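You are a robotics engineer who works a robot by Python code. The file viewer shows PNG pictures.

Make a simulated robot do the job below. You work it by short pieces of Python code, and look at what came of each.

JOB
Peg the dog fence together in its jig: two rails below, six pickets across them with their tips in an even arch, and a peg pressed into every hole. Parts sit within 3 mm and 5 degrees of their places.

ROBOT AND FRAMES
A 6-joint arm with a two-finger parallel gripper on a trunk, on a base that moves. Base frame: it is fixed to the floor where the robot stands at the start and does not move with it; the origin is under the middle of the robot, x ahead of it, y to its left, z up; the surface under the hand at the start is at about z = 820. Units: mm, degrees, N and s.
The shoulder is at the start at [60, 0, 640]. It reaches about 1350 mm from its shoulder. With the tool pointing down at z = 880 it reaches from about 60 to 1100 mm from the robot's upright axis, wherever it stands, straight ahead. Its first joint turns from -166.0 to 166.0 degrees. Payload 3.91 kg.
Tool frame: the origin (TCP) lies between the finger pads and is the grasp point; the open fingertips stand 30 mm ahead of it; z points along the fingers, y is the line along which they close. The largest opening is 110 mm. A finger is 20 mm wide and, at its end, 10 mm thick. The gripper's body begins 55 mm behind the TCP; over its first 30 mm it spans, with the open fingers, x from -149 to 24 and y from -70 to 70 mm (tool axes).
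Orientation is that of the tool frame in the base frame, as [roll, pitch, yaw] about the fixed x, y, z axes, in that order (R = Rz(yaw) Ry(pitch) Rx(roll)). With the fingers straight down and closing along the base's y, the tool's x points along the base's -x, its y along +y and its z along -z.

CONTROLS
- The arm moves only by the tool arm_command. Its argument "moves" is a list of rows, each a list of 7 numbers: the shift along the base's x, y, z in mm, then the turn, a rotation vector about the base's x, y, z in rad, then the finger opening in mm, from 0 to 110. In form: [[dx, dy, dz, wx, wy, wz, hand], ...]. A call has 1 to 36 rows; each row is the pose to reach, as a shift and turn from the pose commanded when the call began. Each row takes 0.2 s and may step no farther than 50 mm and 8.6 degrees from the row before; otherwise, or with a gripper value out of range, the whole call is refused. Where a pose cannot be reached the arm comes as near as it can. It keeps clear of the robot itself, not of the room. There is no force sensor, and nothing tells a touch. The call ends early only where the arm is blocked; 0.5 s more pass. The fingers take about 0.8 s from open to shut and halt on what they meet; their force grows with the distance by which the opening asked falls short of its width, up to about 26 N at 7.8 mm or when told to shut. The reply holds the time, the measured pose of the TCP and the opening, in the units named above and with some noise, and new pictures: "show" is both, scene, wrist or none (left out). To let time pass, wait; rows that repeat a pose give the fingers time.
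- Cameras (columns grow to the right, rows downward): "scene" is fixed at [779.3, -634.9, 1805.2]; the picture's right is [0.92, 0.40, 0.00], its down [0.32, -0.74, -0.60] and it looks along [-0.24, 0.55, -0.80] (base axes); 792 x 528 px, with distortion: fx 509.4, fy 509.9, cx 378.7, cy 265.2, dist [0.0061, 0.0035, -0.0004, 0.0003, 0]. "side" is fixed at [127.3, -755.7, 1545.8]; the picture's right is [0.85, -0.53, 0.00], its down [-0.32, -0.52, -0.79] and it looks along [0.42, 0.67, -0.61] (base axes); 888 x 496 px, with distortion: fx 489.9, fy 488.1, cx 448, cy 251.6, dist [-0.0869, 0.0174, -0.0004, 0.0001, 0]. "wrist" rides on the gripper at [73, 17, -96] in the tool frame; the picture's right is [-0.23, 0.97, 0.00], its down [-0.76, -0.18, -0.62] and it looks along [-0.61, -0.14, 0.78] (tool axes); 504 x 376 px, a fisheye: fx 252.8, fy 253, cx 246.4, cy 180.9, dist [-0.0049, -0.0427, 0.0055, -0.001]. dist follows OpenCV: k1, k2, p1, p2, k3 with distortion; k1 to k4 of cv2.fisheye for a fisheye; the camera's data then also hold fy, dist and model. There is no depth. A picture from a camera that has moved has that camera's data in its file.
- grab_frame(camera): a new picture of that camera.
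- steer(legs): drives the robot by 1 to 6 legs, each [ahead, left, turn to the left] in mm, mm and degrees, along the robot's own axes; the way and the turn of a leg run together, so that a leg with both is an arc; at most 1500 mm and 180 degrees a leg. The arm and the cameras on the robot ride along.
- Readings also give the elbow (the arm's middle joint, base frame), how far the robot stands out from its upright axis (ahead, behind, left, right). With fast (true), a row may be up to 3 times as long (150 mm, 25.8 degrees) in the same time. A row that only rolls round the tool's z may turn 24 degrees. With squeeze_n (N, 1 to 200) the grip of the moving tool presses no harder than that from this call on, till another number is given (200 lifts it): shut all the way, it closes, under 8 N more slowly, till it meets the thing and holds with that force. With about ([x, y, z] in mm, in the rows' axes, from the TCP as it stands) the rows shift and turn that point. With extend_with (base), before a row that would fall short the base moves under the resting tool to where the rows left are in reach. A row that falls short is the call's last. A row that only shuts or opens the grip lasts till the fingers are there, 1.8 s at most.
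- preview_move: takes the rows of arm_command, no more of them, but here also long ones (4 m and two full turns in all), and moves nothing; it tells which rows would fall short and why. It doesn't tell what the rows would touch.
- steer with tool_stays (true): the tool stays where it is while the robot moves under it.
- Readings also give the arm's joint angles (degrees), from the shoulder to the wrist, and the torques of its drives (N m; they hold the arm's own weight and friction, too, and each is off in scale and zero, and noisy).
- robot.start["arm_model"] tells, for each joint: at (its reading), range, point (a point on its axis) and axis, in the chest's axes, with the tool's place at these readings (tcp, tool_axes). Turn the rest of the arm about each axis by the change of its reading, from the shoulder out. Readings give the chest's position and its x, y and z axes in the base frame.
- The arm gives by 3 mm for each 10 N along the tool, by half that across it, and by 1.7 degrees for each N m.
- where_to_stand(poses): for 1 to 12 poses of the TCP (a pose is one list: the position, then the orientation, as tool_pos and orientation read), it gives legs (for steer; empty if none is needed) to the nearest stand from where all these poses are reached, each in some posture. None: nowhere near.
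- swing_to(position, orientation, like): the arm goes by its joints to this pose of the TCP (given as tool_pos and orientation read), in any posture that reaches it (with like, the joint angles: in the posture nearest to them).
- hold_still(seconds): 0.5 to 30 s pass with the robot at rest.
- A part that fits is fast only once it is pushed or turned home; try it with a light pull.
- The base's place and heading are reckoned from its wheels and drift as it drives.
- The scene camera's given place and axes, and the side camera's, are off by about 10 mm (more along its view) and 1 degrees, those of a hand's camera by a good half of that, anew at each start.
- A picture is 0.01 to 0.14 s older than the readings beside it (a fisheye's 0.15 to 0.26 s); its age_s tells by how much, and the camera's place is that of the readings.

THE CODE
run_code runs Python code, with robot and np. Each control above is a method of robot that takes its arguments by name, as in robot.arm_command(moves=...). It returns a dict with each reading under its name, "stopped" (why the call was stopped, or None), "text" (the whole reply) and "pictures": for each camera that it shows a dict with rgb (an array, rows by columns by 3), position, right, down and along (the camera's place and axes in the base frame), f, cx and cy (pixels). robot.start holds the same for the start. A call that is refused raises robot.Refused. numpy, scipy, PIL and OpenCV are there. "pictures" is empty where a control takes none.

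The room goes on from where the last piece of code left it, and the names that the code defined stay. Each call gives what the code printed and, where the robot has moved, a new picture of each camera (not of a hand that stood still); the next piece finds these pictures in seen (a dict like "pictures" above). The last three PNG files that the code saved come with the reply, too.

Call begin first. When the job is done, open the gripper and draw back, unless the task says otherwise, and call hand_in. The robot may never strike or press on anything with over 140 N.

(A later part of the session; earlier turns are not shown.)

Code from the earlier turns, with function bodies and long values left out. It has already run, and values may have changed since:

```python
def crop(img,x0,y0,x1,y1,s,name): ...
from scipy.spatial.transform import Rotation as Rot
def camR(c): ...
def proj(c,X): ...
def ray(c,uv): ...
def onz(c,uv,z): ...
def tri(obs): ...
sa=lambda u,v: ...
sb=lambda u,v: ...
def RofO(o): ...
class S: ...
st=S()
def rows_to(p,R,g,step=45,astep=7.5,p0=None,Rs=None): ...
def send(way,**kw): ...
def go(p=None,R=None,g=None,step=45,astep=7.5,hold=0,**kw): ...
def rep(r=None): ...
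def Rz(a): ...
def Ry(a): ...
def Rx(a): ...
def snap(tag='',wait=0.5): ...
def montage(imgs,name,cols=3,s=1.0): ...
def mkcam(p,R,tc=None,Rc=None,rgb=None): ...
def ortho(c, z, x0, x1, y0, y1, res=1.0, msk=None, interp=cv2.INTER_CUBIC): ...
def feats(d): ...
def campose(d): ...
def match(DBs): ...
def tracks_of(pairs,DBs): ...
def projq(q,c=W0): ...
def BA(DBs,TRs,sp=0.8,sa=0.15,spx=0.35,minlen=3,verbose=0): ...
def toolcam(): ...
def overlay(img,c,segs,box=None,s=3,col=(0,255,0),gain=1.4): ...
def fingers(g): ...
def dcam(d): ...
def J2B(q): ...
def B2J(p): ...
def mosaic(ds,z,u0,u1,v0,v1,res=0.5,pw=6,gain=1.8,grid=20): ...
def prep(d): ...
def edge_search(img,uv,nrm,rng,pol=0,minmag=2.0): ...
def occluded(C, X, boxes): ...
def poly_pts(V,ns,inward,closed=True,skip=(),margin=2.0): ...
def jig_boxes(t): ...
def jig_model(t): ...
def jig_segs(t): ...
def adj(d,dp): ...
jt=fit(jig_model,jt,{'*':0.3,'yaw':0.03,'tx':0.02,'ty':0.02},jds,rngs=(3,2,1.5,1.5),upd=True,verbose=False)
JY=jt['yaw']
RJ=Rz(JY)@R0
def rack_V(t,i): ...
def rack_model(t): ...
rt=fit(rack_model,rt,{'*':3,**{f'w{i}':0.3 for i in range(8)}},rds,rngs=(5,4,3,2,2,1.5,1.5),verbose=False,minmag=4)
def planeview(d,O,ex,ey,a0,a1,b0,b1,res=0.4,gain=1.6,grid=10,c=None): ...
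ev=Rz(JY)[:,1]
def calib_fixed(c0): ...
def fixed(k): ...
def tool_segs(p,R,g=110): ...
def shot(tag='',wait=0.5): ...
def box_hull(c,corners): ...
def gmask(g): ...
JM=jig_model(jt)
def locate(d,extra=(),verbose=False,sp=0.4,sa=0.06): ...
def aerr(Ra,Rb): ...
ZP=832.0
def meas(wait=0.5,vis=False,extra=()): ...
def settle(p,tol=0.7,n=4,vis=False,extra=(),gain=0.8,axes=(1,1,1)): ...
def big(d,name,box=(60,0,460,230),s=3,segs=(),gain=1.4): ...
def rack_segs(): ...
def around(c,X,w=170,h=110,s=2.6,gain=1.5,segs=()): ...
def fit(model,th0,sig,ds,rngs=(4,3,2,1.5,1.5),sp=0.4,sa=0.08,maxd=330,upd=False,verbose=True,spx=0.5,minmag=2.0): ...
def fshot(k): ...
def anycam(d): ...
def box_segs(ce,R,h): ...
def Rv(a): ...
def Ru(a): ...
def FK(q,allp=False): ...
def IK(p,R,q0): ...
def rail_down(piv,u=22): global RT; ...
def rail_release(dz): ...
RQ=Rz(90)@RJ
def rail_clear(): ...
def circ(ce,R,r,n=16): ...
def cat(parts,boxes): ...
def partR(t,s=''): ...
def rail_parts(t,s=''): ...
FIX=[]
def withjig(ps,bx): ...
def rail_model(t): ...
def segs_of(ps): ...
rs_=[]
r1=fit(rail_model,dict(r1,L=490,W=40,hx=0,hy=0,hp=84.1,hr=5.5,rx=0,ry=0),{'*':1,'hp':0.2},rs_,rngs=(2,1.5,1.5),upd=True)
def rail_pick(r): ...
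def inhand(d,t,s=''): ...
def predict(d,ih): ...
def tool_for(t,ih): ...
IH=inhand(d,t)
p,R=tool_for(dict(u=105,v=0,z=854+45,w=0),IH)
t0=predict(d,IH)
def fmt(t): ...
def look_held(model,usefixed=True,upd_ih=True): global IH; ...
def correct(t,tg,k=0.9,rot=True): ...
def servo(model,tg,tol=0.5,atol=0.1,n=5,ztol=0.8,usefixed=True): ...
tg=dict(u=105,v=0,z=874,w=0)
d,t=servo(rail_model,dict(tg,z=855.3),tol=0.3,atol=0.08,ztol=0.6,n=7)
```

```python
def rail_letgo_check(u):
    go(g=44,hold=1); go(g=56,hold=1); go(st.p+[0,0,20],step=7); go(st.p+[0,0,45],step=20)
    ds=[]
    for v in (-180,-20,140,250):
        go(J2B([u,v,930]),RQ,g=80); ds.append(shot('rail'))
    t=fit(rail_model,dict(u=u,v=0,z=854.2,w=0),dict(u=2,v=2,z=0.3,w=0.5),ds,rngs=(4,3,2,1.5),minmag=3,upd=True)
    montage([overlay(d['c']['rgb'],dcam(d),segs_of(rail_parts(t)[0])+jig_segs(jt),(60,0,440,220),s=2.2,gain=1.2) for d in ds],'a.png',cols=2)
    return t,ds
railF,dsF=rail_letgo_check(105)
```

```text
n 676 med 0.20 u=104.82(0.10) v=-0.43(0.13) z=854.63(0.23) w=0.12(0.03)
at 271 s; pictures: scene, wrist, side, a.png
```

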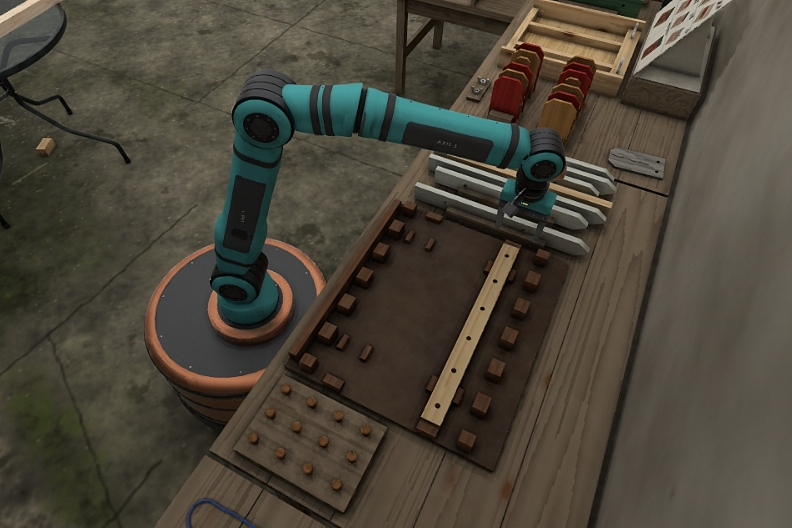

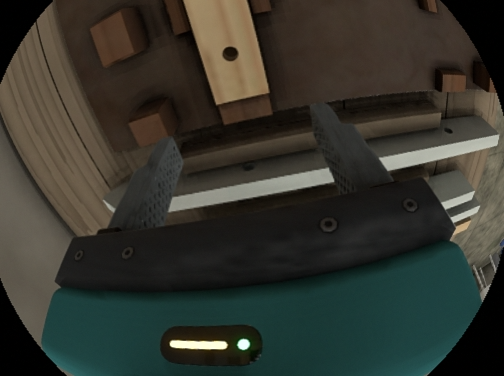

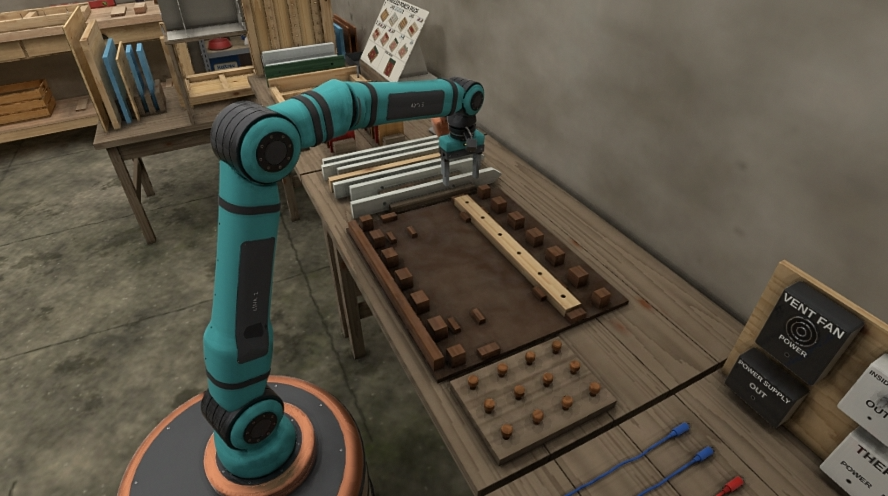

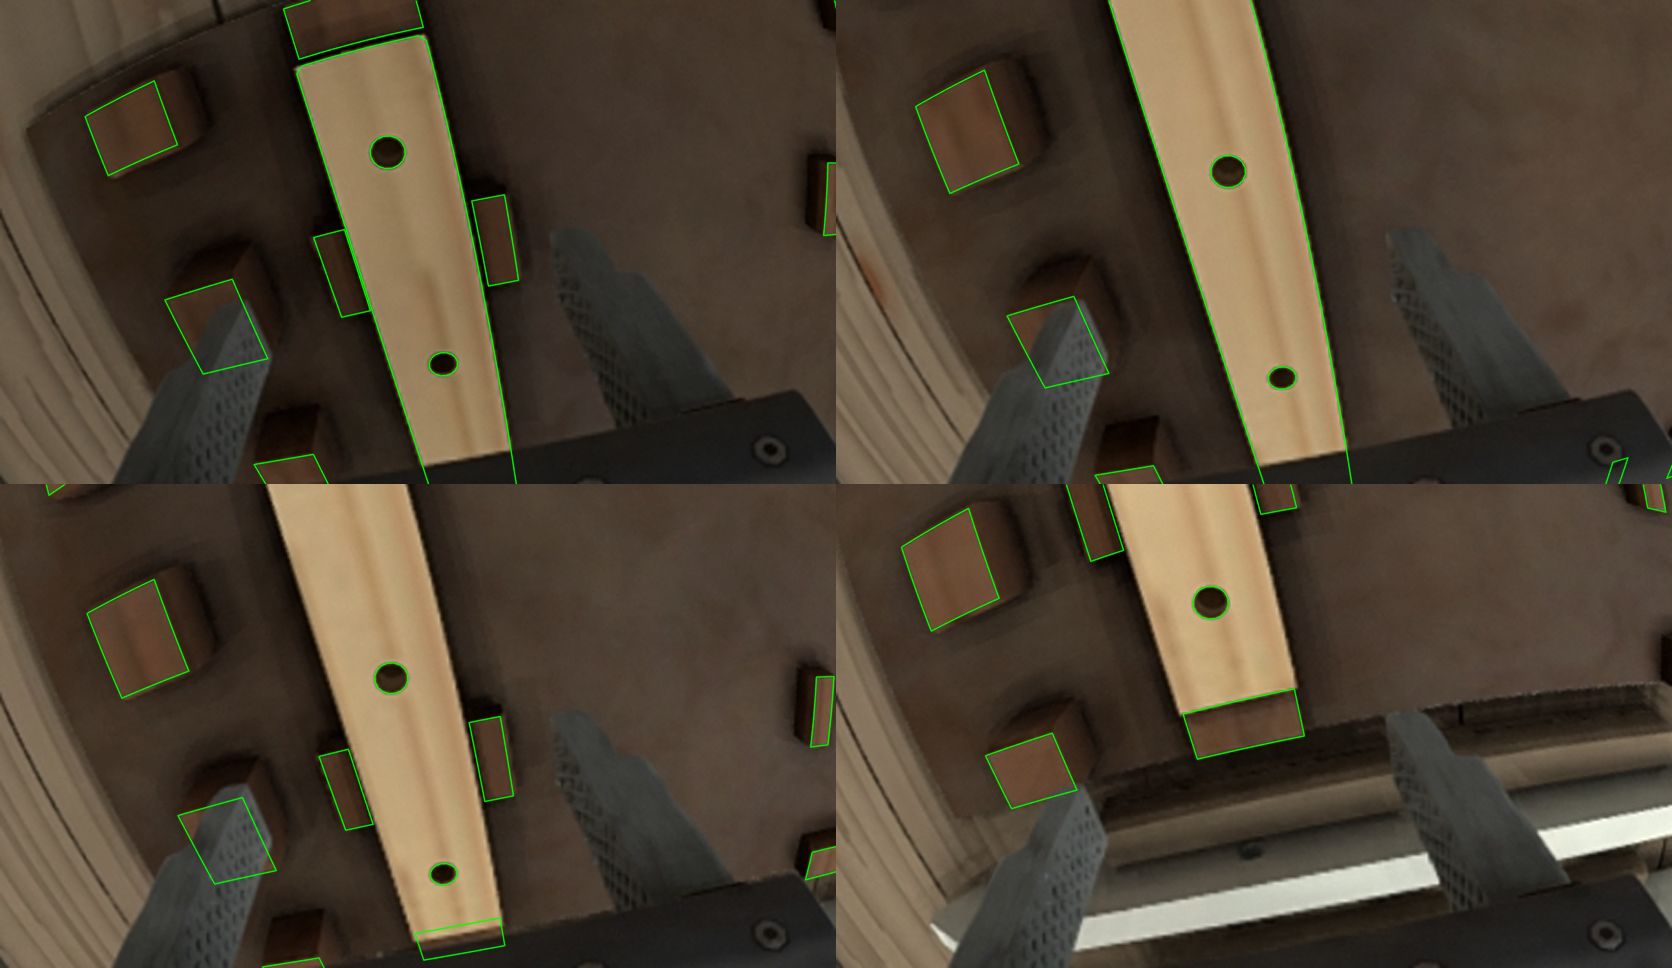

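```python
def rack_pick(i,depth,g,u=45):
    pg=J2B([u,rt[f'v{i}'],rt[f'z{i}']-depth+30])
    go(np.r_[st.p[:2],max(st.p[2],975)])
    go(np.r_[pg[:2],975],RJ,g=g); go(pg+[0,0,32],step=20); d=settle(pg+[0,0,32])
    go(st.p-[0,0,32],step=10); d=settle(pg,tol=0.8); a=d['c']['rgb']
    go(g=0,hold=2); d=meas(); print('gap',d['gap'],'at',B2J(d['pt'])); ztop=d['pt'][2]-rt[f'z{i}']
    go(st.p+[0,0,30],step=8); go(st.p+[0,0,70],step=20); b=meas()
    montage([a[:240],b['c']['rgb'][:240]],'b.png',cols=2)
    return ztop,b
ztop,b=rack_pick(4,15,34); print(ztop)
piv=np.array([0,11,ztop+40])
go(J2B([20,0,1000]),step=30); go(J2B([0,0,1000]),Rz(82)@RJ,astep=5)
RT=Rz(-8)@Rv(-55)@Rz(90)@RJ; go(J2B([22,0,ZP+60])-RT@piv,RT,step=20,astep=4); d=meas()
sg=box_segs(d['pt']+d['Rt']@[0,0,ztop+20],d['Rt'],np.array([245,11,20]))
montage([around(fixed(k),J2B([10,0,900]),segs=sg) for k in ('scene','side')],'a.png',cols=2)
```

```text
gap 21.5 at [ 45.29 476.38 884.31]
14.728219316541185
at 298 s; pictures: scene, wrist, side, b.png, a.png
```

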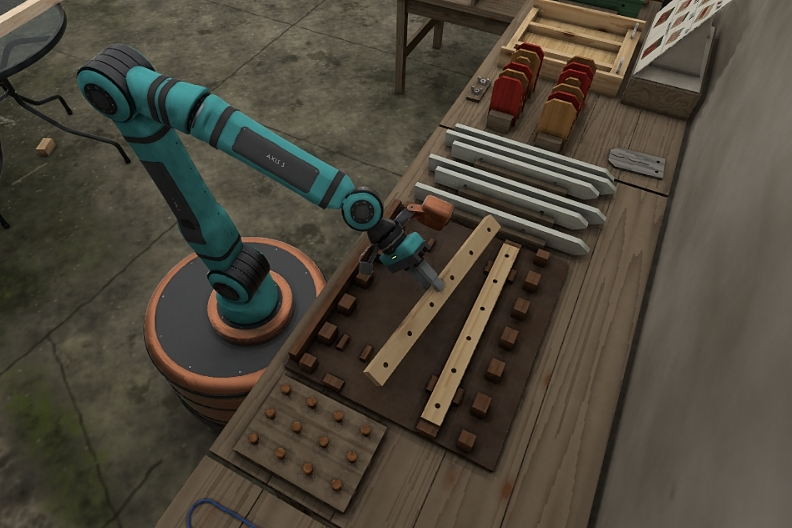

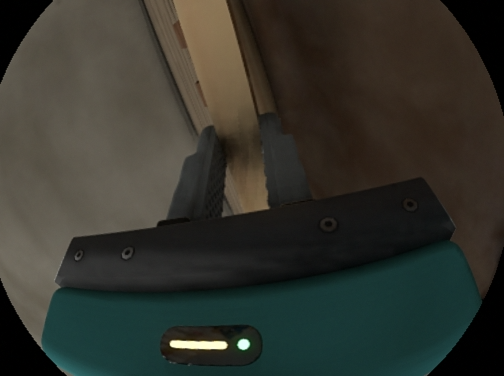

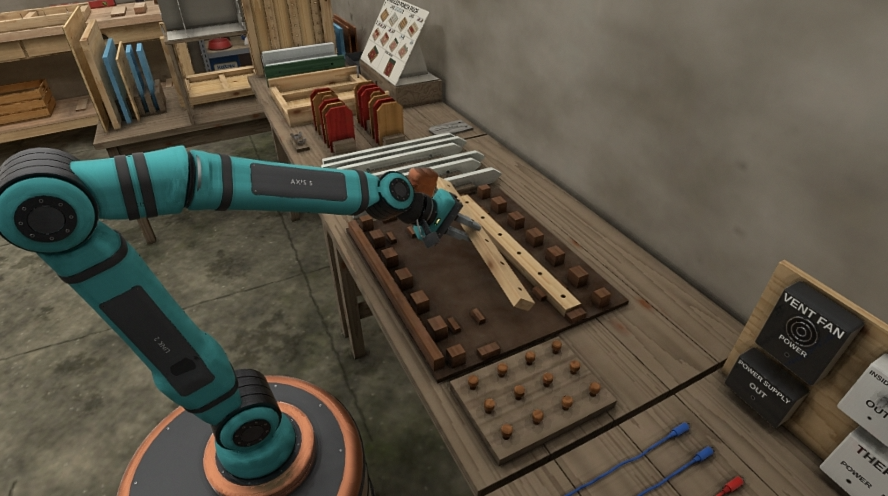

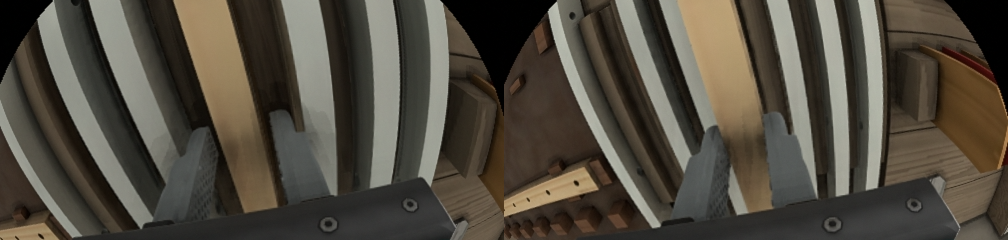

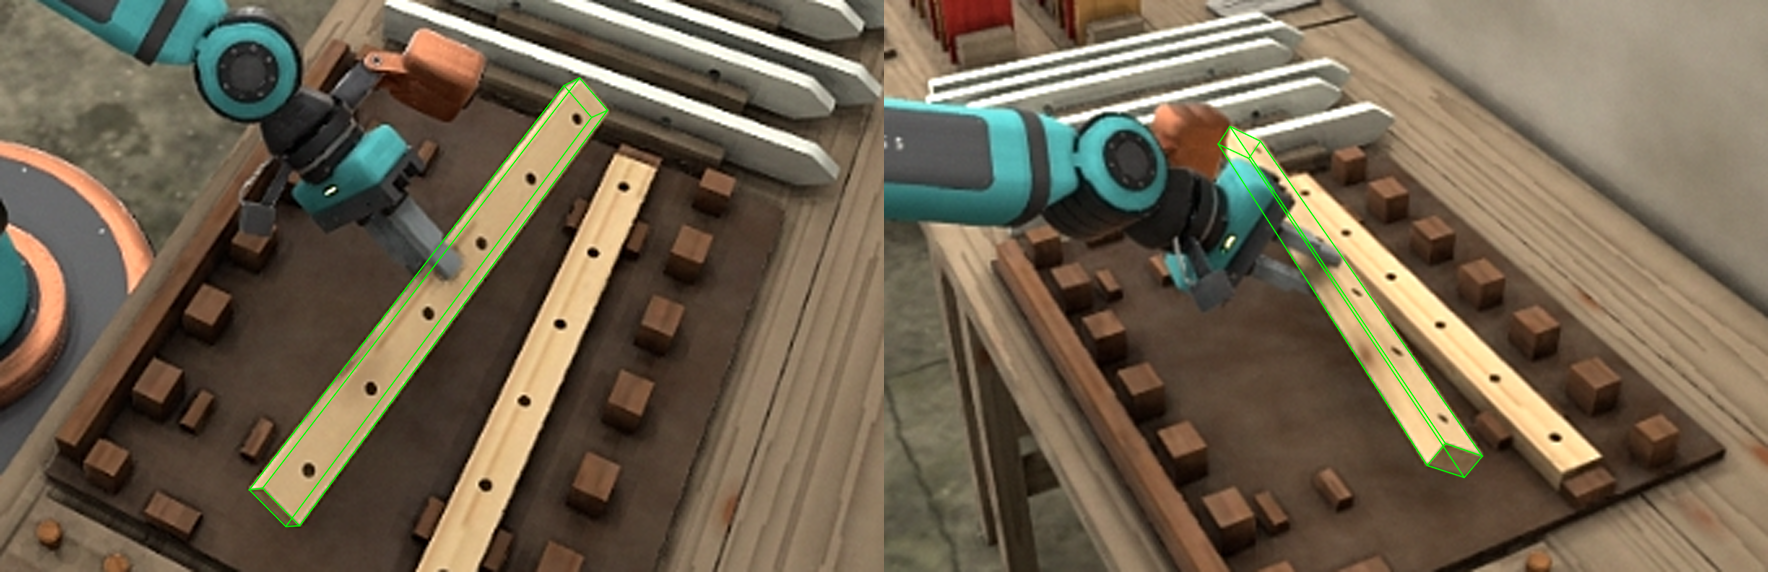

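```python
d=rail_down(piv)
zc=(d['pt']+d['Rt']@piv)[2]; rail_release(max(0,zc-ZP-0.9))
rail_clear()
FIX[:]=rail_parts(railF)[1]
rs_=[]
for v,u in ((-190,-30),(-60,-15),(100,5),(230,25)):
    go(J2B([u,v,935])); rs_.append(shot('rail'))
r2=fit(rail_model,dict(u=1,v=2,z=854.3,w=-8),dict(u=10,v=5,z=0.3,w=3),rs_,rngs=(14,10,7,5,3,2,1.5),minmag=4)
montage([overlay(d['c']['rgb'],dcam(d),segs_of(rail_parts(r2)[0]),(100,0,400,220),s=1.5,gain=1.1) for d in rs_],'b.png',cols=4)
```

```text
[ 0.24 -0.02  0.24]
corner [ -10.68 -242.79  832.02]
corner [ 22.35  -0.03 832.8 ]
corner [ 55.39 242.73 833.59]
t 303.9 pos [621.1, -14.0, 873.5] err [1.83 0.61 0.98] aerr [ 0.1  -0.02  0.24] gap 21.5 q [-2.8, -14.4, 0.0, 134.4, -64.2, 13.1, -17.8] tq [-2.29, -13.19, -0.42, -21.19, 0.03, -0.88, 0.38]
finger corner z 836.1132359724362
t 313.4 pos [591.9, -8.0, 877.5] err [-0.54  0.94  1.3 ] aerr [0.14 0.18 0.24] gap 38.0 q [-3.9, -17.6, 0.0, 136.3, -60.3, 14.6, -21.3] tq [-2.32, -8.57, -0.31, -20.25, 0.17, -0.84, 0.41]
n 975 med 0.17 u=2.23(0.11) v=1.91(0.13) z=854.77(0.22) w=-7.94(0.03)
at 327 s; pictures: scene, wrist, side, a.png, b.png
```

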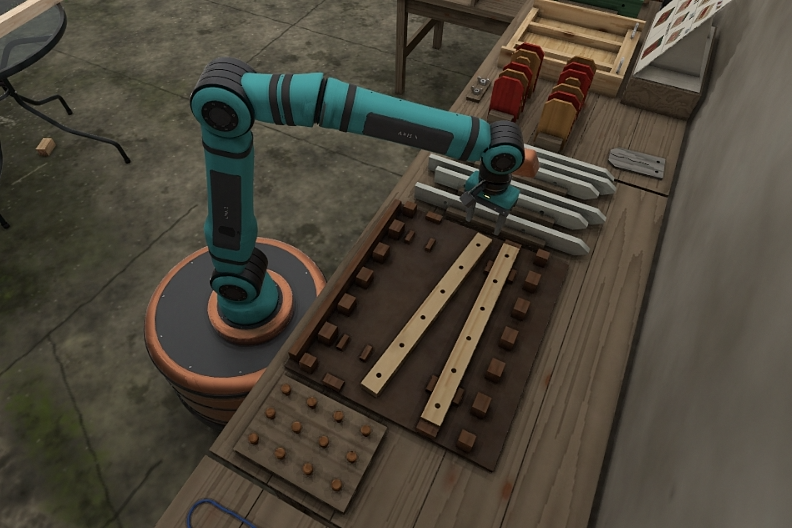

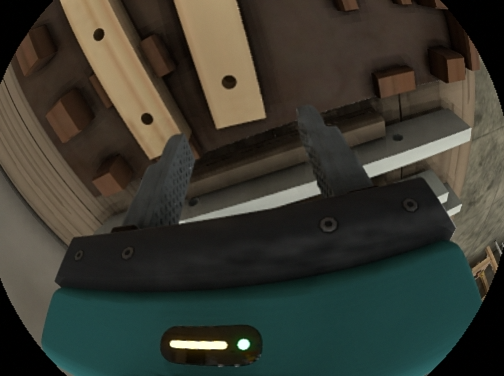

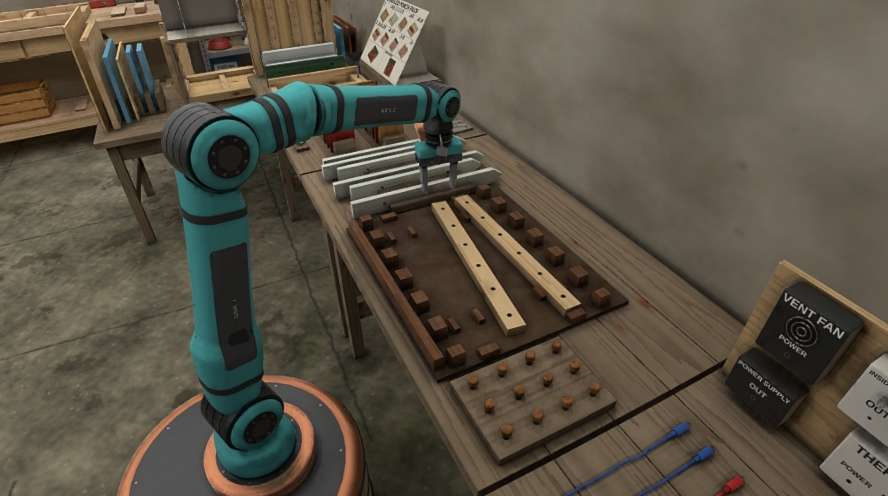

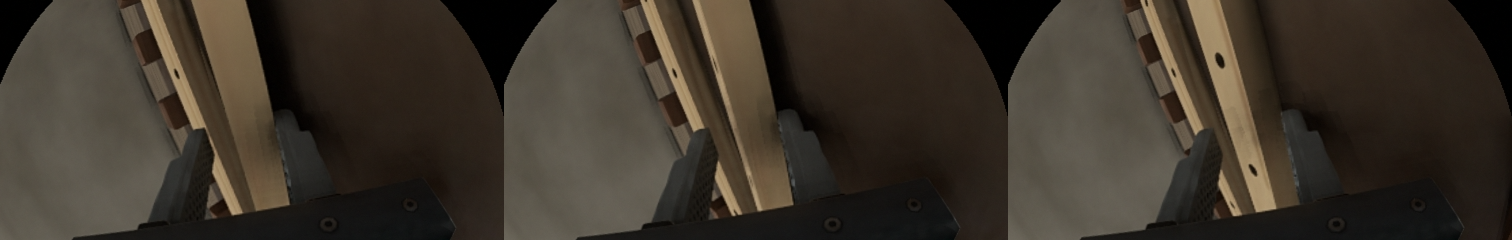

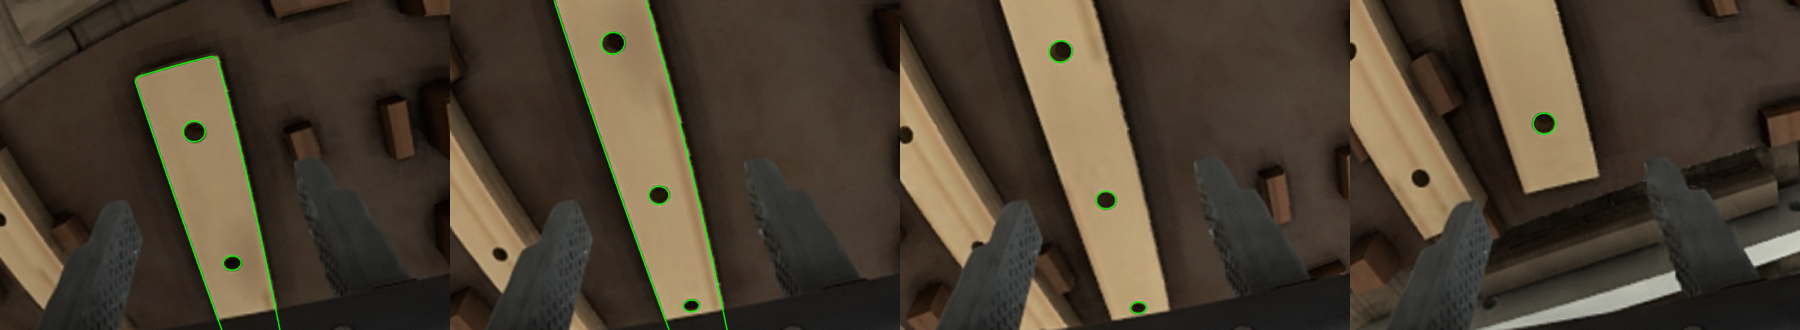

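```python
STAT=[]
def withjig(ps,bx): return cat(ps+[(JM[0],JM[1],JM[2],1)]+STAT,bx+JM[4]+FIX)
STAT[:]=rail_parts(railF)[0]
d,t=rail_pick(r2); IH=inhand(d,t); print(IH[0])
go(st.p+[0,0,45],step=10)
tg=dict(u=-105.15,v=-0.35,z=874,w=0.08)
p,R=tool_for(dict(tg,z=899),IH); go(p,R,step=25,astep=3); go(p-[0,0,24],step=10)
d,t=servo(rail_model,tg,tol=0.9,atol=0.25,ztol=1.5)
go(st.p-[0,0,t['z']-856],step=4)
d,t=servo(rail_model,dict(tg,z=855.4),tol=0.3,atol=0.08,ztol=0.7,n=12)
```

```text
gap 39.6
n 166 med 0.18 u=2.45(0.23) v=1.61(0.18) z=854.29(0.18) w=-8.07(0.16)
[ 0.42 -0.14 11.25]
   u=-106.20 v=-1.67 z=877.73 w=0.19 rx=0.37 ry=0.18
   u=-104.45 v=-1.15 z=874.15 w=0.17 rx=-0.05 ry=0.01
   u=-104.94 v=-0.36 z=854.65 w=0.12 rx=-0.01 ry=0.04
   u=-105.59 v=0.35 z=854.87 w=0.09 rx=-0.07 ry=0.02
   u=-104.84 v=-0.08 z=855.47 w=0.09 rx=-0.05 ry=0.03
   u=-104.84 v=-0.06 z=855.46 w=0.09 rx=-0.06 ry=0.03
   u=-104.82 v=-0.09 z=855.48 w=0.09 rx=-0.06 ry=0.08
   u=-104.84 v=-0.40 z=855.96 w=0.07 rx=0.12 ry=-0.32
   u=-105.66 v=-0.55 z=855.87 w=-0.01 rx=0.06 ry=0.01
   u=-105.65 v=-0.55 z=855.87 w=-0.02 rx=0.03 ry=0.02
   u=-105.62 v=0.44 z=854.68 w=0.00 rx=-0.03 ry=-0.03
   u=-105.01 v=-0.15 z=855.25 w=0.03 rx=0.03 ry=0.06
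at 356 s; pictures: scene, wrist, side
```

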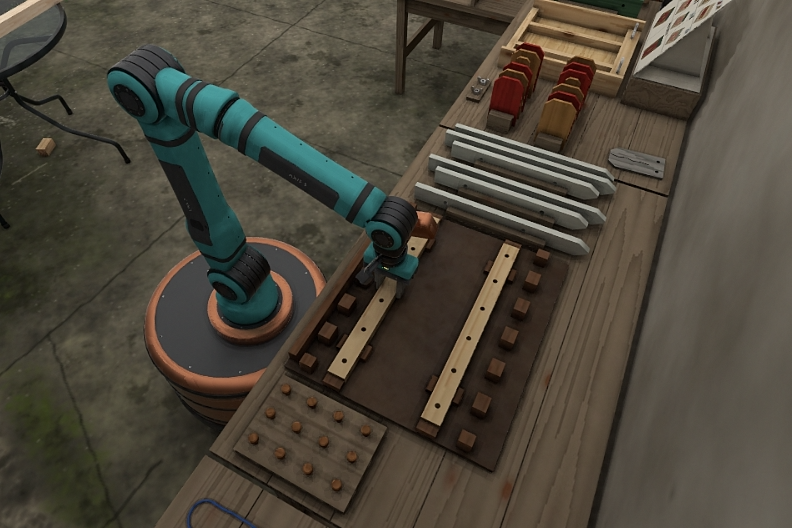

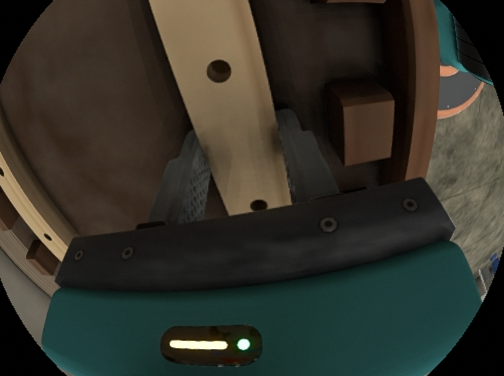

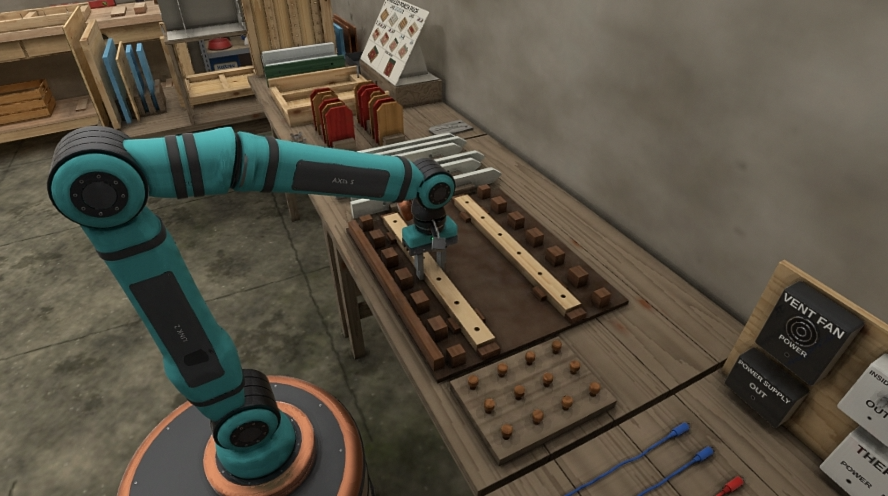

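```python
railN,dsN=rail_letgo_check(-105)
go(J2B([-60,210,950]),RJ,g=90)
dsR=[]
for u,v in [(-70,168),(-70,0),(-70,-168),(150,-168),(150,0),(150,168)]:
    go(J2B([u,v,935])); dsR.append(shot('rail'))
STAT[:]=[]; FIX[:]=[]
def rails_model(t):
    a,b=rail_parts(t,'N'); c,e=rail_parts(t,'F'); return cat(a+c+[(JM[0],JM[1],JM[2],1)],b+e+JM[4])
t0={**{k+'N':v for k,v in railN.items()},**{k+'F':v for k,v in railF.items()},'W':40.5,'hr':5.35,'hp':84.05}
sg={'*':1,'zN':.3,'zF':.3,'wN':.3,'wF':.3,'W':.2,'hr':.1,'hp':.05}
t=fit(rails_model,t0,sg,dsR,rngs=(3,2,1.5),minmag=3)
RL=fit(rails_model,t0,sg,dsR+dsN+dsF,rngs=(3,2,1.5),minmag=3)
def set_rails(t):
    a,b=rail_parts(t,'N'); c,e=rail_parts(t,'F'); STAT[:]=a+c; FIX[:]=b+e
set_rails(RL)
def rail_hole(k,s,t=None):
    t=t or RL; return B2J(J2B([t['u'+s],t['v'+s],t['z'+s]])+partR(t,s)@[0,(k-2.5)*t['hp'],0])
for k in range(6): print(k,rail_hole(k,'N'),rail_hole(k,'F'))
```

```text
n 967 med 0.19 u=-104.98(0.08) v=-0.42(0.14) z=854.65(0.23) w=0.02(0.03)
n 1704 med 0.09 uN=-104.95(0.08) vN=-0.58(0.12) zN=854.74(0.17) wN=0.01(0.03) uF=104.84(0.08) vF=-0.45(0.11) zF=854.80(0.16) wF=0.11(0.03) W=40.28(0.07) hr=5.30(0.04) hp=84.05(0.03)
n 3354 med 0.10 uN=-104.96(0.06) vN=-0.54(0.08) zN=854.79(0.14) wN=0.01(0.02) uF=104.83(0.06) vF=-0.48(0.07) zF=854.75(0.12) wF=0.11(0.02) W=40.31(0.05) hr=5.28(0.03) hp=84.06(0.03)
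0 [-104.91 -210.68  854.79] [ 105.23 -210.62  854.75]
1 [-104.93 -126.62  854.79] [ 105.07 -126.56  854.75]
2 [-104.95  -42.57  854.79] [104.91 -42.51 854.75]
3 [-104.97   41.49  854.79] [104.76  41.55 854.75]
4 [-104.98  125.55  854.79] [104.6  125.61 854.75]
5 [-105.    209.6   854.79] [104.44 209.66 854.75]
at 383 s; pictures: scene, wrist, side, a.png
```

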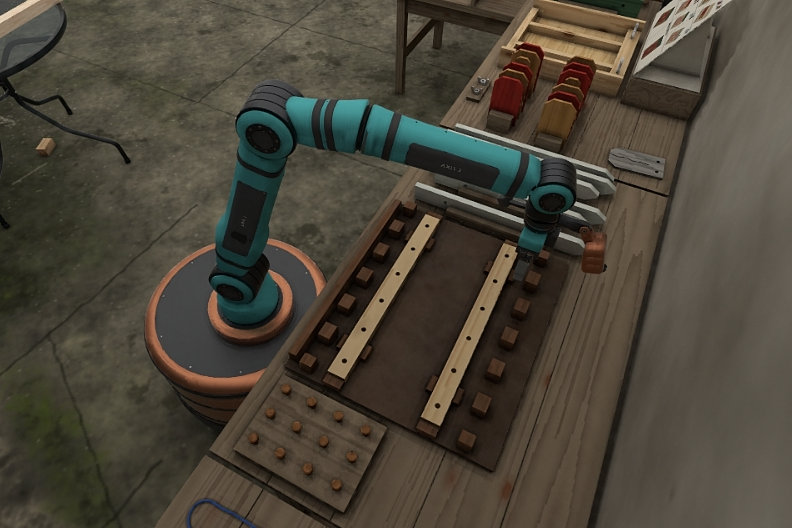

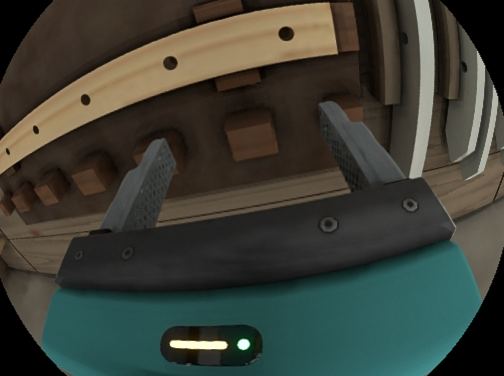

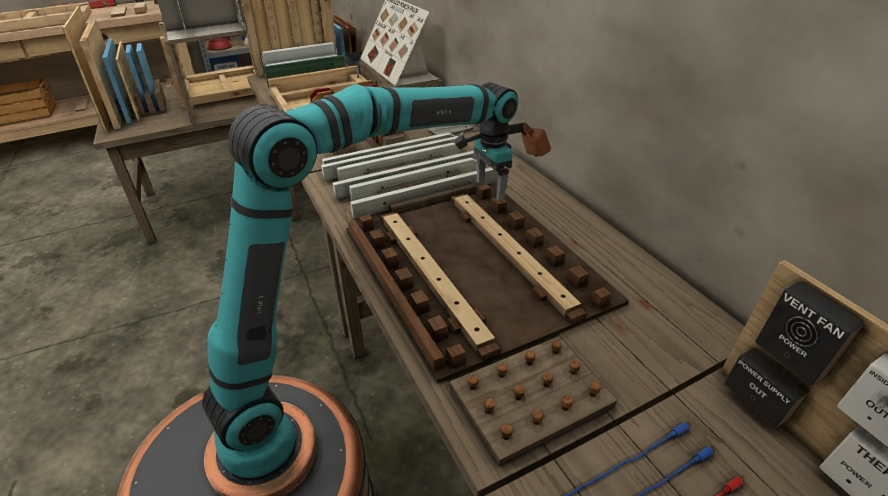

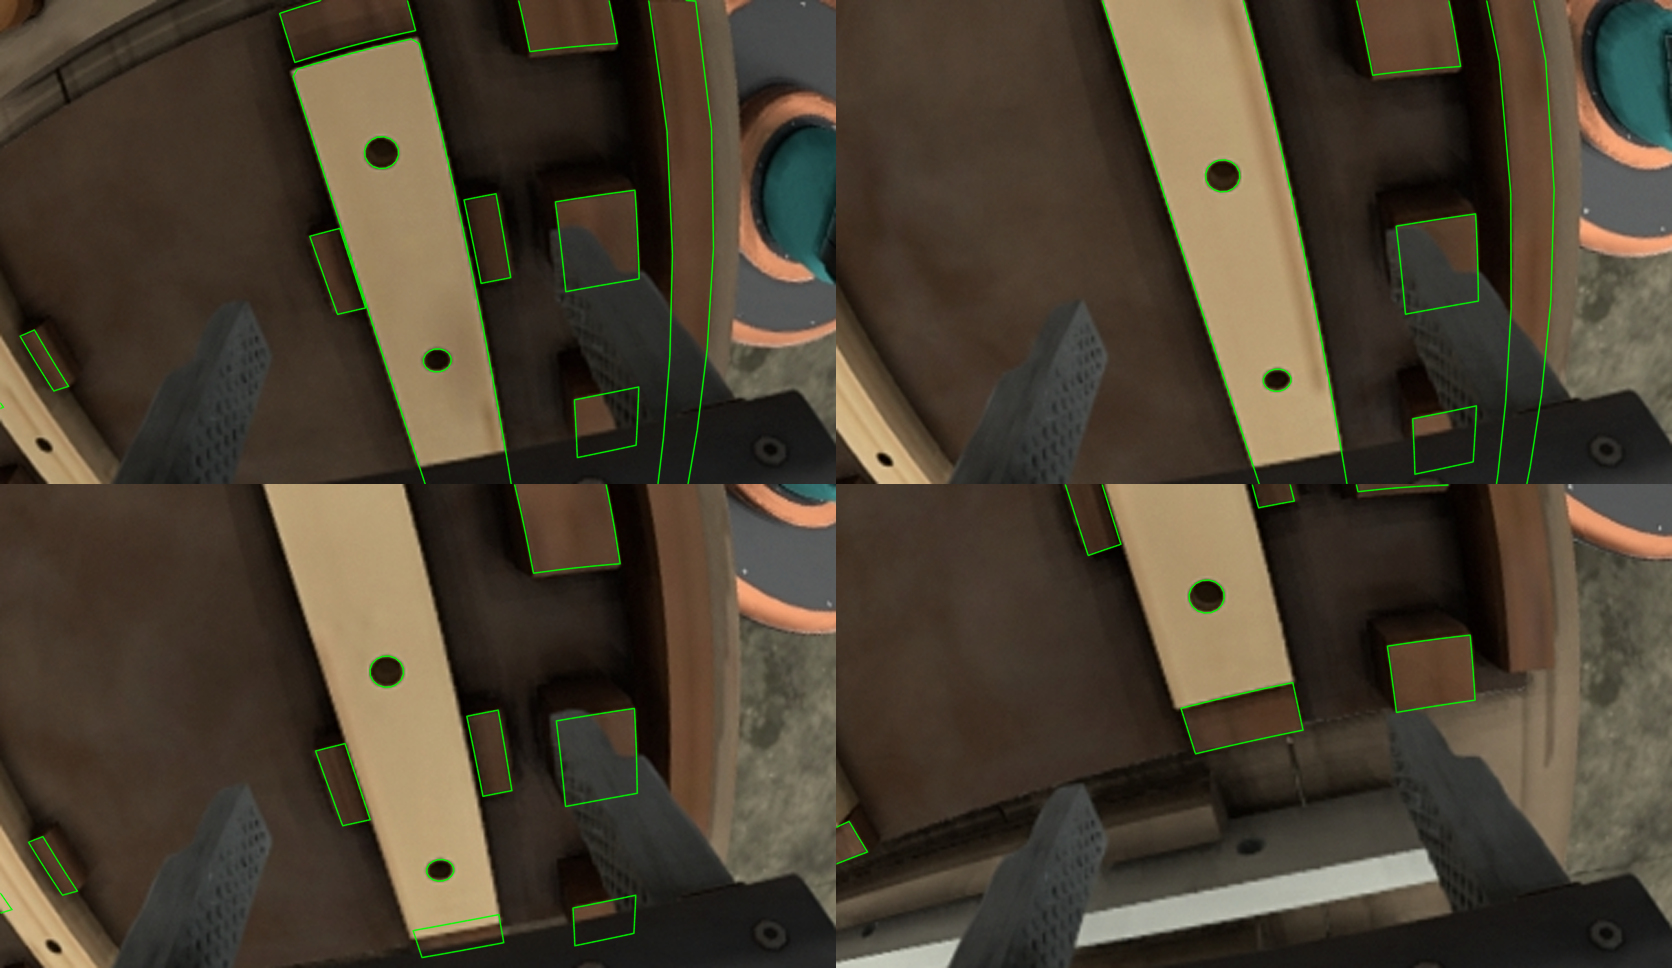

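```python
ZR=854.6
def slot_v(k): return (k-2.5)*84.1
PL={0:462,2:415,3:488,5:415,6:488,7:462}
PT=Ru(-60)@RJ
def picket_fetch(i,k):
    global piv,ptgt,footx
    ztop,b=rack_pick(i,16,29,u=39.5)
    footx=39.5-rt[f'a{i}']; piv=np.array([0,8,ztop+45])
    ptgt=J2B([-193+footx,slot_v(k)-16.2,ZR])-PT@piv
    q=ptgt+[0,0,110]
    go(np.r_[q[:2],1000],step=35); go(q,PT,step=25,astep=4); go(ptgt+[0,0,30],step=15); d=settle(ptgt+[0,0,30],tol=0.9)
    print('ang',aerr(d['Rt'],PT)); rep()
    sg=box_segs(d['pt']+d['Rt']@[footx-(PL[i]-28)/2,0,ztop+22.5],d['Rt'],np.array([(PL[i]-28)/2,8,22.5]))
    montage([around(fixed(c),J2B([10,slot_v(k)+30,900]),segs=sg) for c in ('scene','side')],'a.png',cols=2)
    return d
d=picket_fetch(2,0)
```

```text
gap 15.2 at [ 39.19 397.27 889.96]
ang [ 0.27 -0.14  0.04]
t 413.3 pos [632.9, -199.9, 921.5] err [ 0.21 -0.38  0.85] aerr [ 0.29 -0.12  0.04] gap 15.2 q [2.3, 2.5, 0.0, 114.0, -61.9, 78.2, 24.3] tq [-2.32, -30.95, -0.37, -20.03, -1.08, 0.26, 0.44]
at 413 s; pictures: scene, wrist, side, b.png, a.png
```

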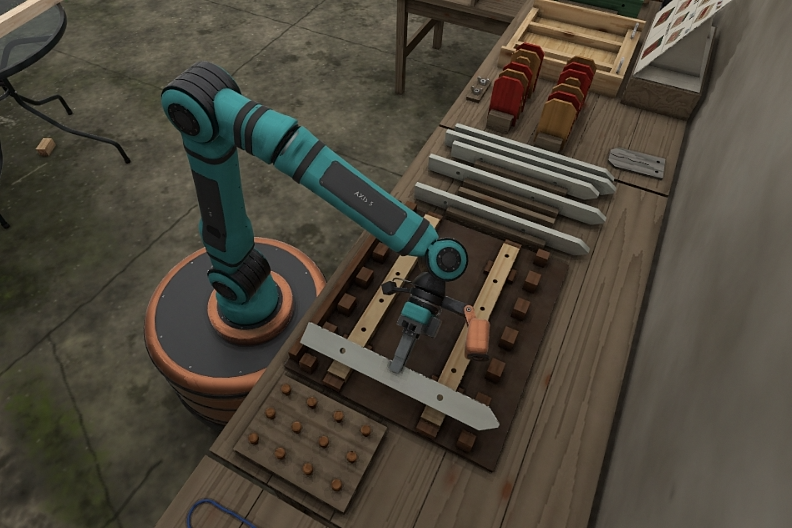

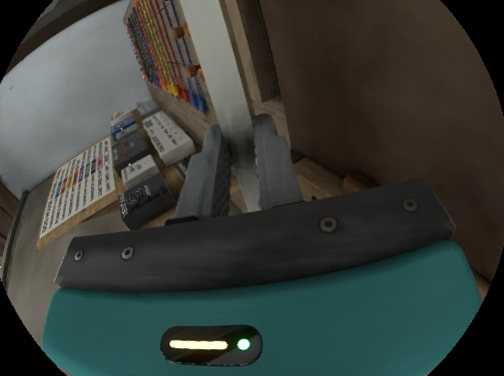

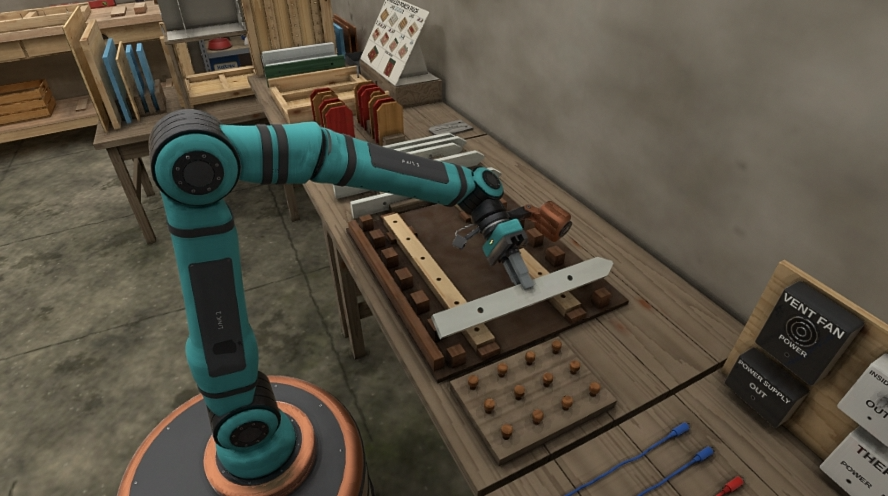

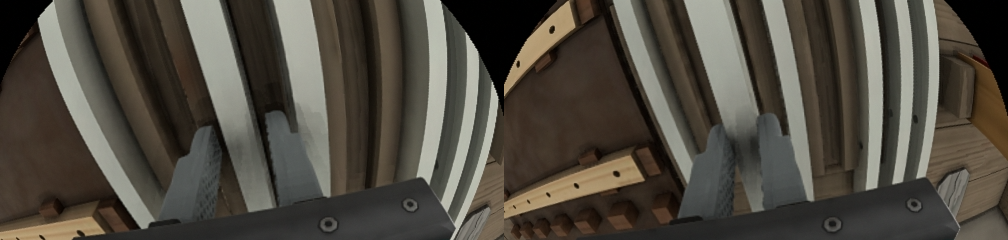

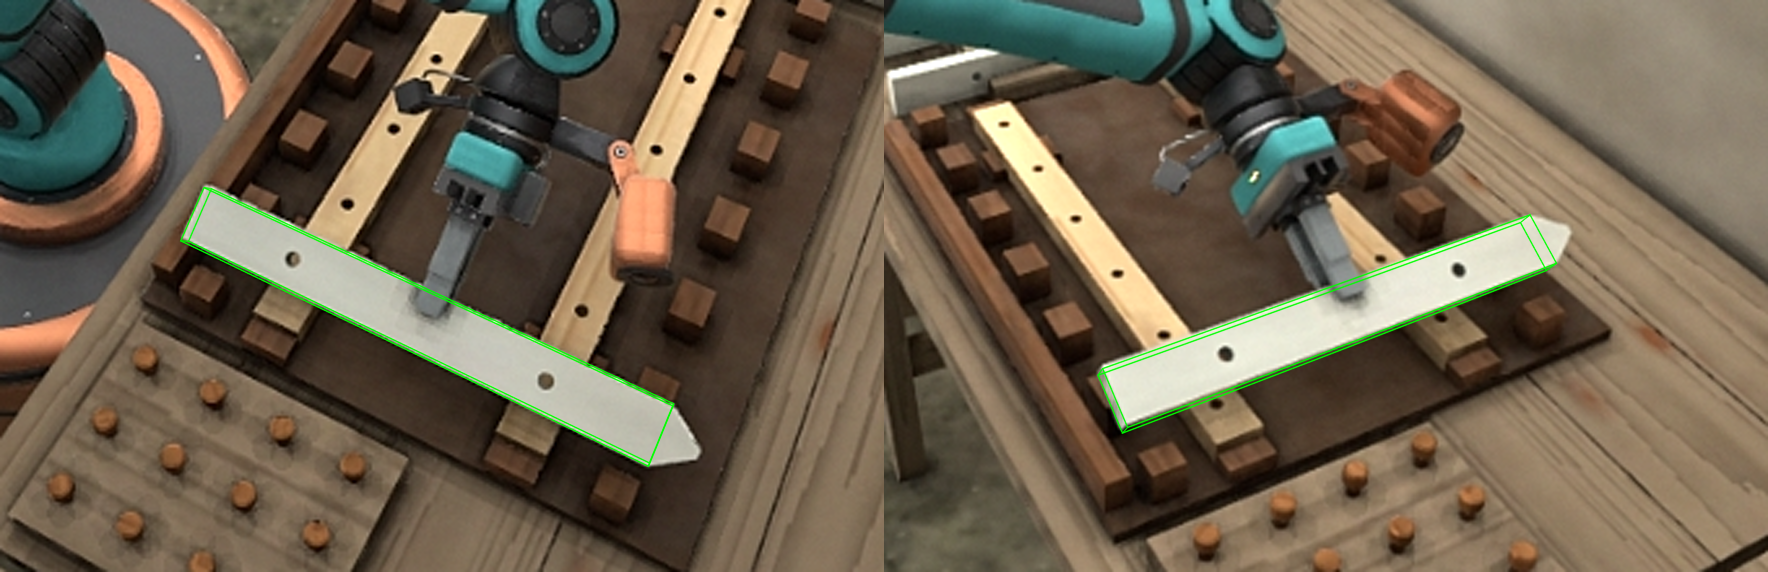

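```python
def picket_lay(k):
    d=meas(); go(st.p+(ptgt+[0,0,5]-d['pt'])*[0,0,1],step=6); d=settle(ptgt+[0,0,5],tol=0.7)
    go(st.p+(ptgt+[0,0,1.0]-d['pt'])*[0,0,1],step=3); d=meas()
    print('pivot',[B2J(d['pt']+d['Rt']@(piv+[x,0,0]))-[0,slot_v(k),ZR] for x in (footx,0,footx-375)])
    ims=[]; g=16
    for j in range(8):
        g+=(5 if j==0 else 7.5); go(g=g)
        go(st.p-ev*(1.0 if j==0 else 1.8))
        if j in (0,3,7): ims.append(around(fixed('side'),J2B([10,slot_v(k)+20,860]),w=130,h=80,s=2.4))
    d=meas(); cz=B2J(d['pt']+d['Rt']@[0,d['gap']/2,piv[2]-45]); print('contact pt',cz-[0,slot_v(k),ZR],'tip z',(d['pt']+d['Rt']@[0,d['gap']/2+10,30])[2],'gap',d['gap'])
    montage(ims,'a.png'); big(d,'b.png',s=2); rep()
picket_lay(0)
```

```text
pivot [array([-193.28,  -16.9 ,    0.16]), array([  8.72, -17.  ,   0.81]), array([181.72, -17.09,   1.37])]
contact pt [ 8.24 23.98  0.22] tip z 838.6982236296303 gap 73.4
t 430.5 pos [630.9, -211.5, 894.3] err [0.33 0.39 1.75] aerr [ 0.11  0.09 -0.06] gap 73.4 q [3.4, 3.6, 0.0, 116.0, -63.1, 76.1, 26.4] tq [-2.28, -31.2, -0.25, -19.01, -0.81, 0.18, 0.41]
at 431 s; pictures: scene, wrist, side, a.png, b.png
```

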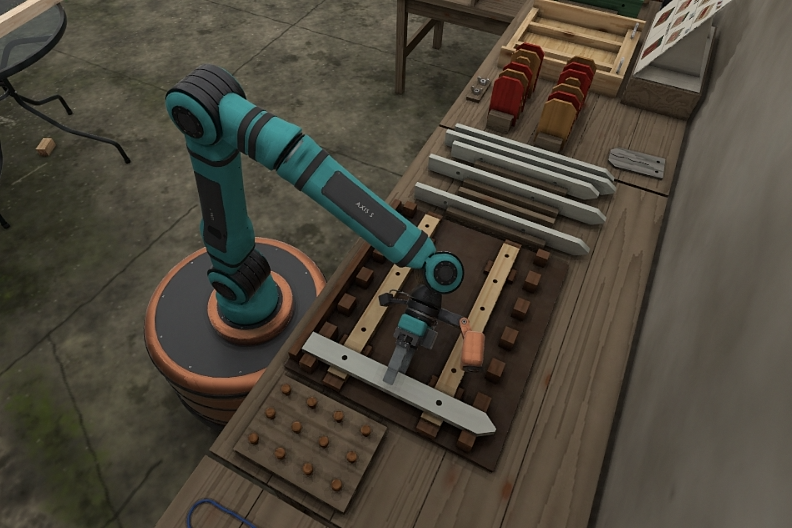

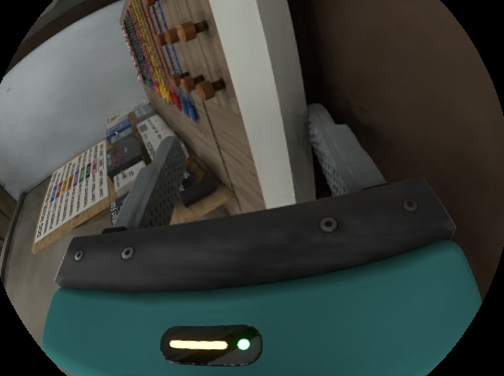

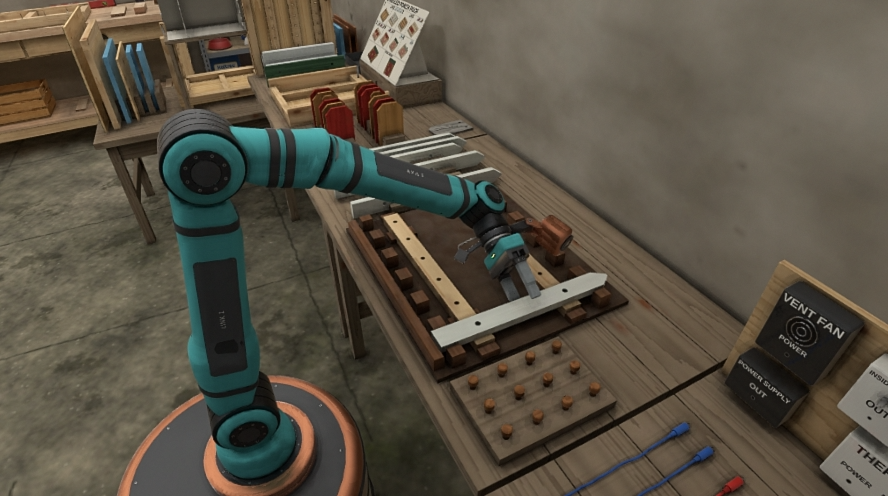

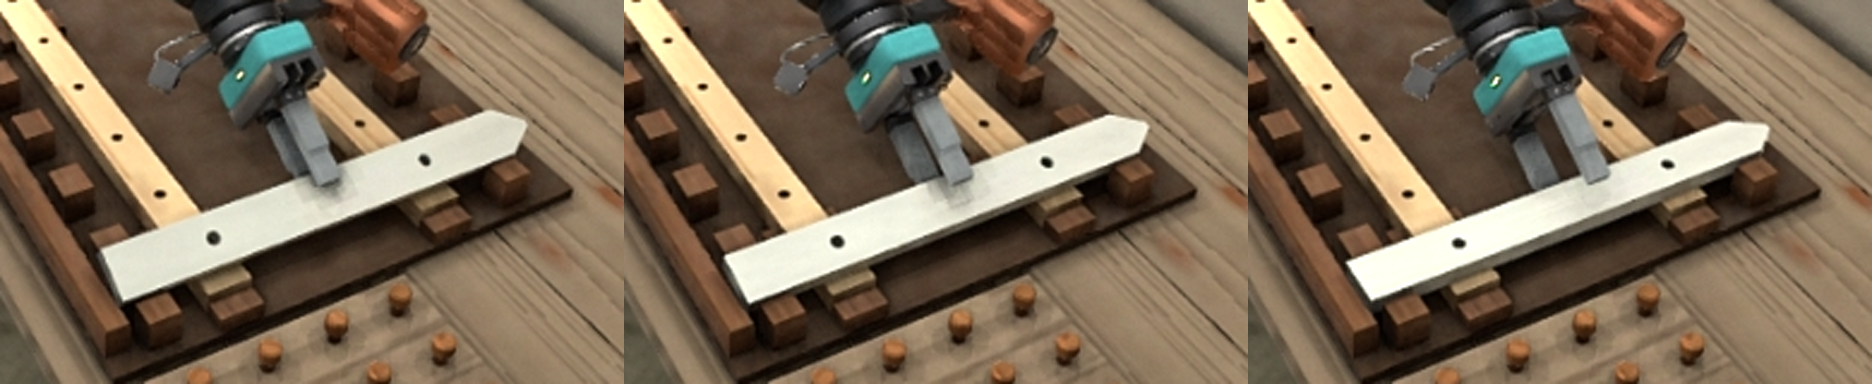

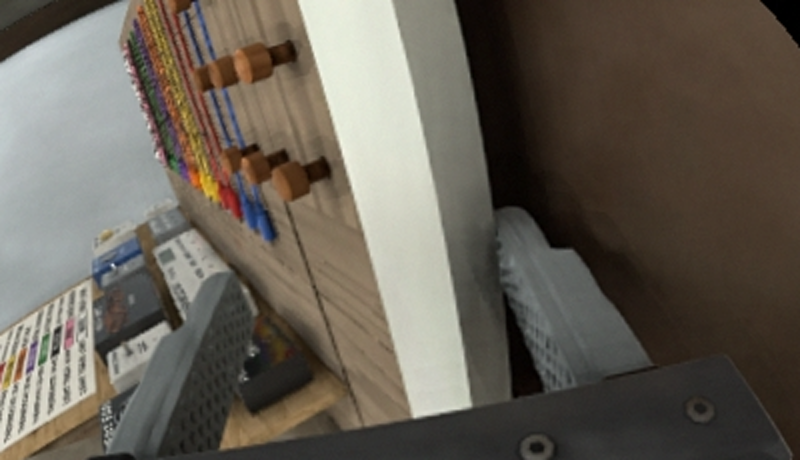

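```python
def picket_clear(k):
    go(st.p+ev*5,step=3); go(st.p+ev*4-st.R[:,2]*25,step=6); go(st.p+[0,0,30]+ev*8,step=15); go(st.p+[0,0,60],step=30)
    go(J2B([-40,slot_v(k)-10,975]),RJ,g=70,astep=5)
def picket_parts(t,s=''):
    # origin: midway between the two holes, on the top face
    R=partR(t,s); O=J2B([t['u'+s],t['v'+s],t['z'+s]]); L=t.get('L'+s,CURL[0]); W=t.get('PW',45.3)/2; f=-t.get('pf',195); hs=t.get('hs',210.1)/2
    V=np.array([[f,W,0],[f,-W,0],[f+L-28,-W,0],[f+L,-t.get('tw',4),0],[f+L,t.get('tw',4),0],[f+L-28,W,0]])@R.T+O
    ps=[poly_pts(V,[10,70,5,1,5,70],O)+(1,)]
    for x in (-hs,hs): ps.append(circ(O+R@[x,0,0],R,t.get('pr',5.4),20)+(-1,))
    return ps,[(O+R@[f+(L-28)/2,0,-8],R,np.array([(L-28)/2,W,8]))]
CURL=[415]
def picket_model(t): return withjig(*picket_parts(t))
def picket_survey(k,t0=None,us=(-60,150),rngs=(7,5,3,2,1.5),z=945):
    ds=[]
    for u in us:
        go(J2B([u,slot_v(k)-17,z]),RJ,g=70); ds.append(shot('pk'))
    t=fit(picket_model,t0 or dict(u=1,v=slot_v(k),z=870.7,w=0),dict(u=3,v=3,z=0.3,w=1),ds,rngs=rngs,minmag=3,upd=True)
    return t,ds
def hole_view(ds,t,name):
    ims=[]
    for d in ds:
        c=dcam(d)
        ims.append(overlay(d['c']['rgb'],c,segs_of(picket_parts(t)[0])+jig_segs(jt),(100,0,400,220),s=2.6,gain=1.0))
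    montage(ims,name,cols=len(ims))
picket_clear(0)
pk,ds=picket_survey(0,us=(-60,40,150,240))
t=fit(picket_model,dict(pk,L=415,PW=45.3,pf=195,hs=210,pr=5.4,tw=4,rx=0),{'*':2,'L':4},ds,rngs=(3,2,1.5),minmag=3)
montage([overlay(d['c']['rgb'],dcam(d),segs_of(picket_parts(t)[0])+jig_segs(jt),(100,0,400,220),s=3,gain=1.0) for d in ds],'a.png',cols=2)
```

```text
n 682 med 0.13 u=1.44(0.17) v=-210.61(0.10) z=870.62(0.23) w=-0.02(0.04)
n 684 med 0.10 u=1.75(0.19) v=-210.52(0.12) z=870.60(0.57) w=-0.02(0.04) L=414.80(1.82) PW=45.21(0.18) pf=195.05(1.79) hs=210.09(0.31) pr=5.77(0.09) tw=3.15(0.49) rx=-0.37(1.43)
at 445 s; pictures: scene, wrist, side, a.png
```

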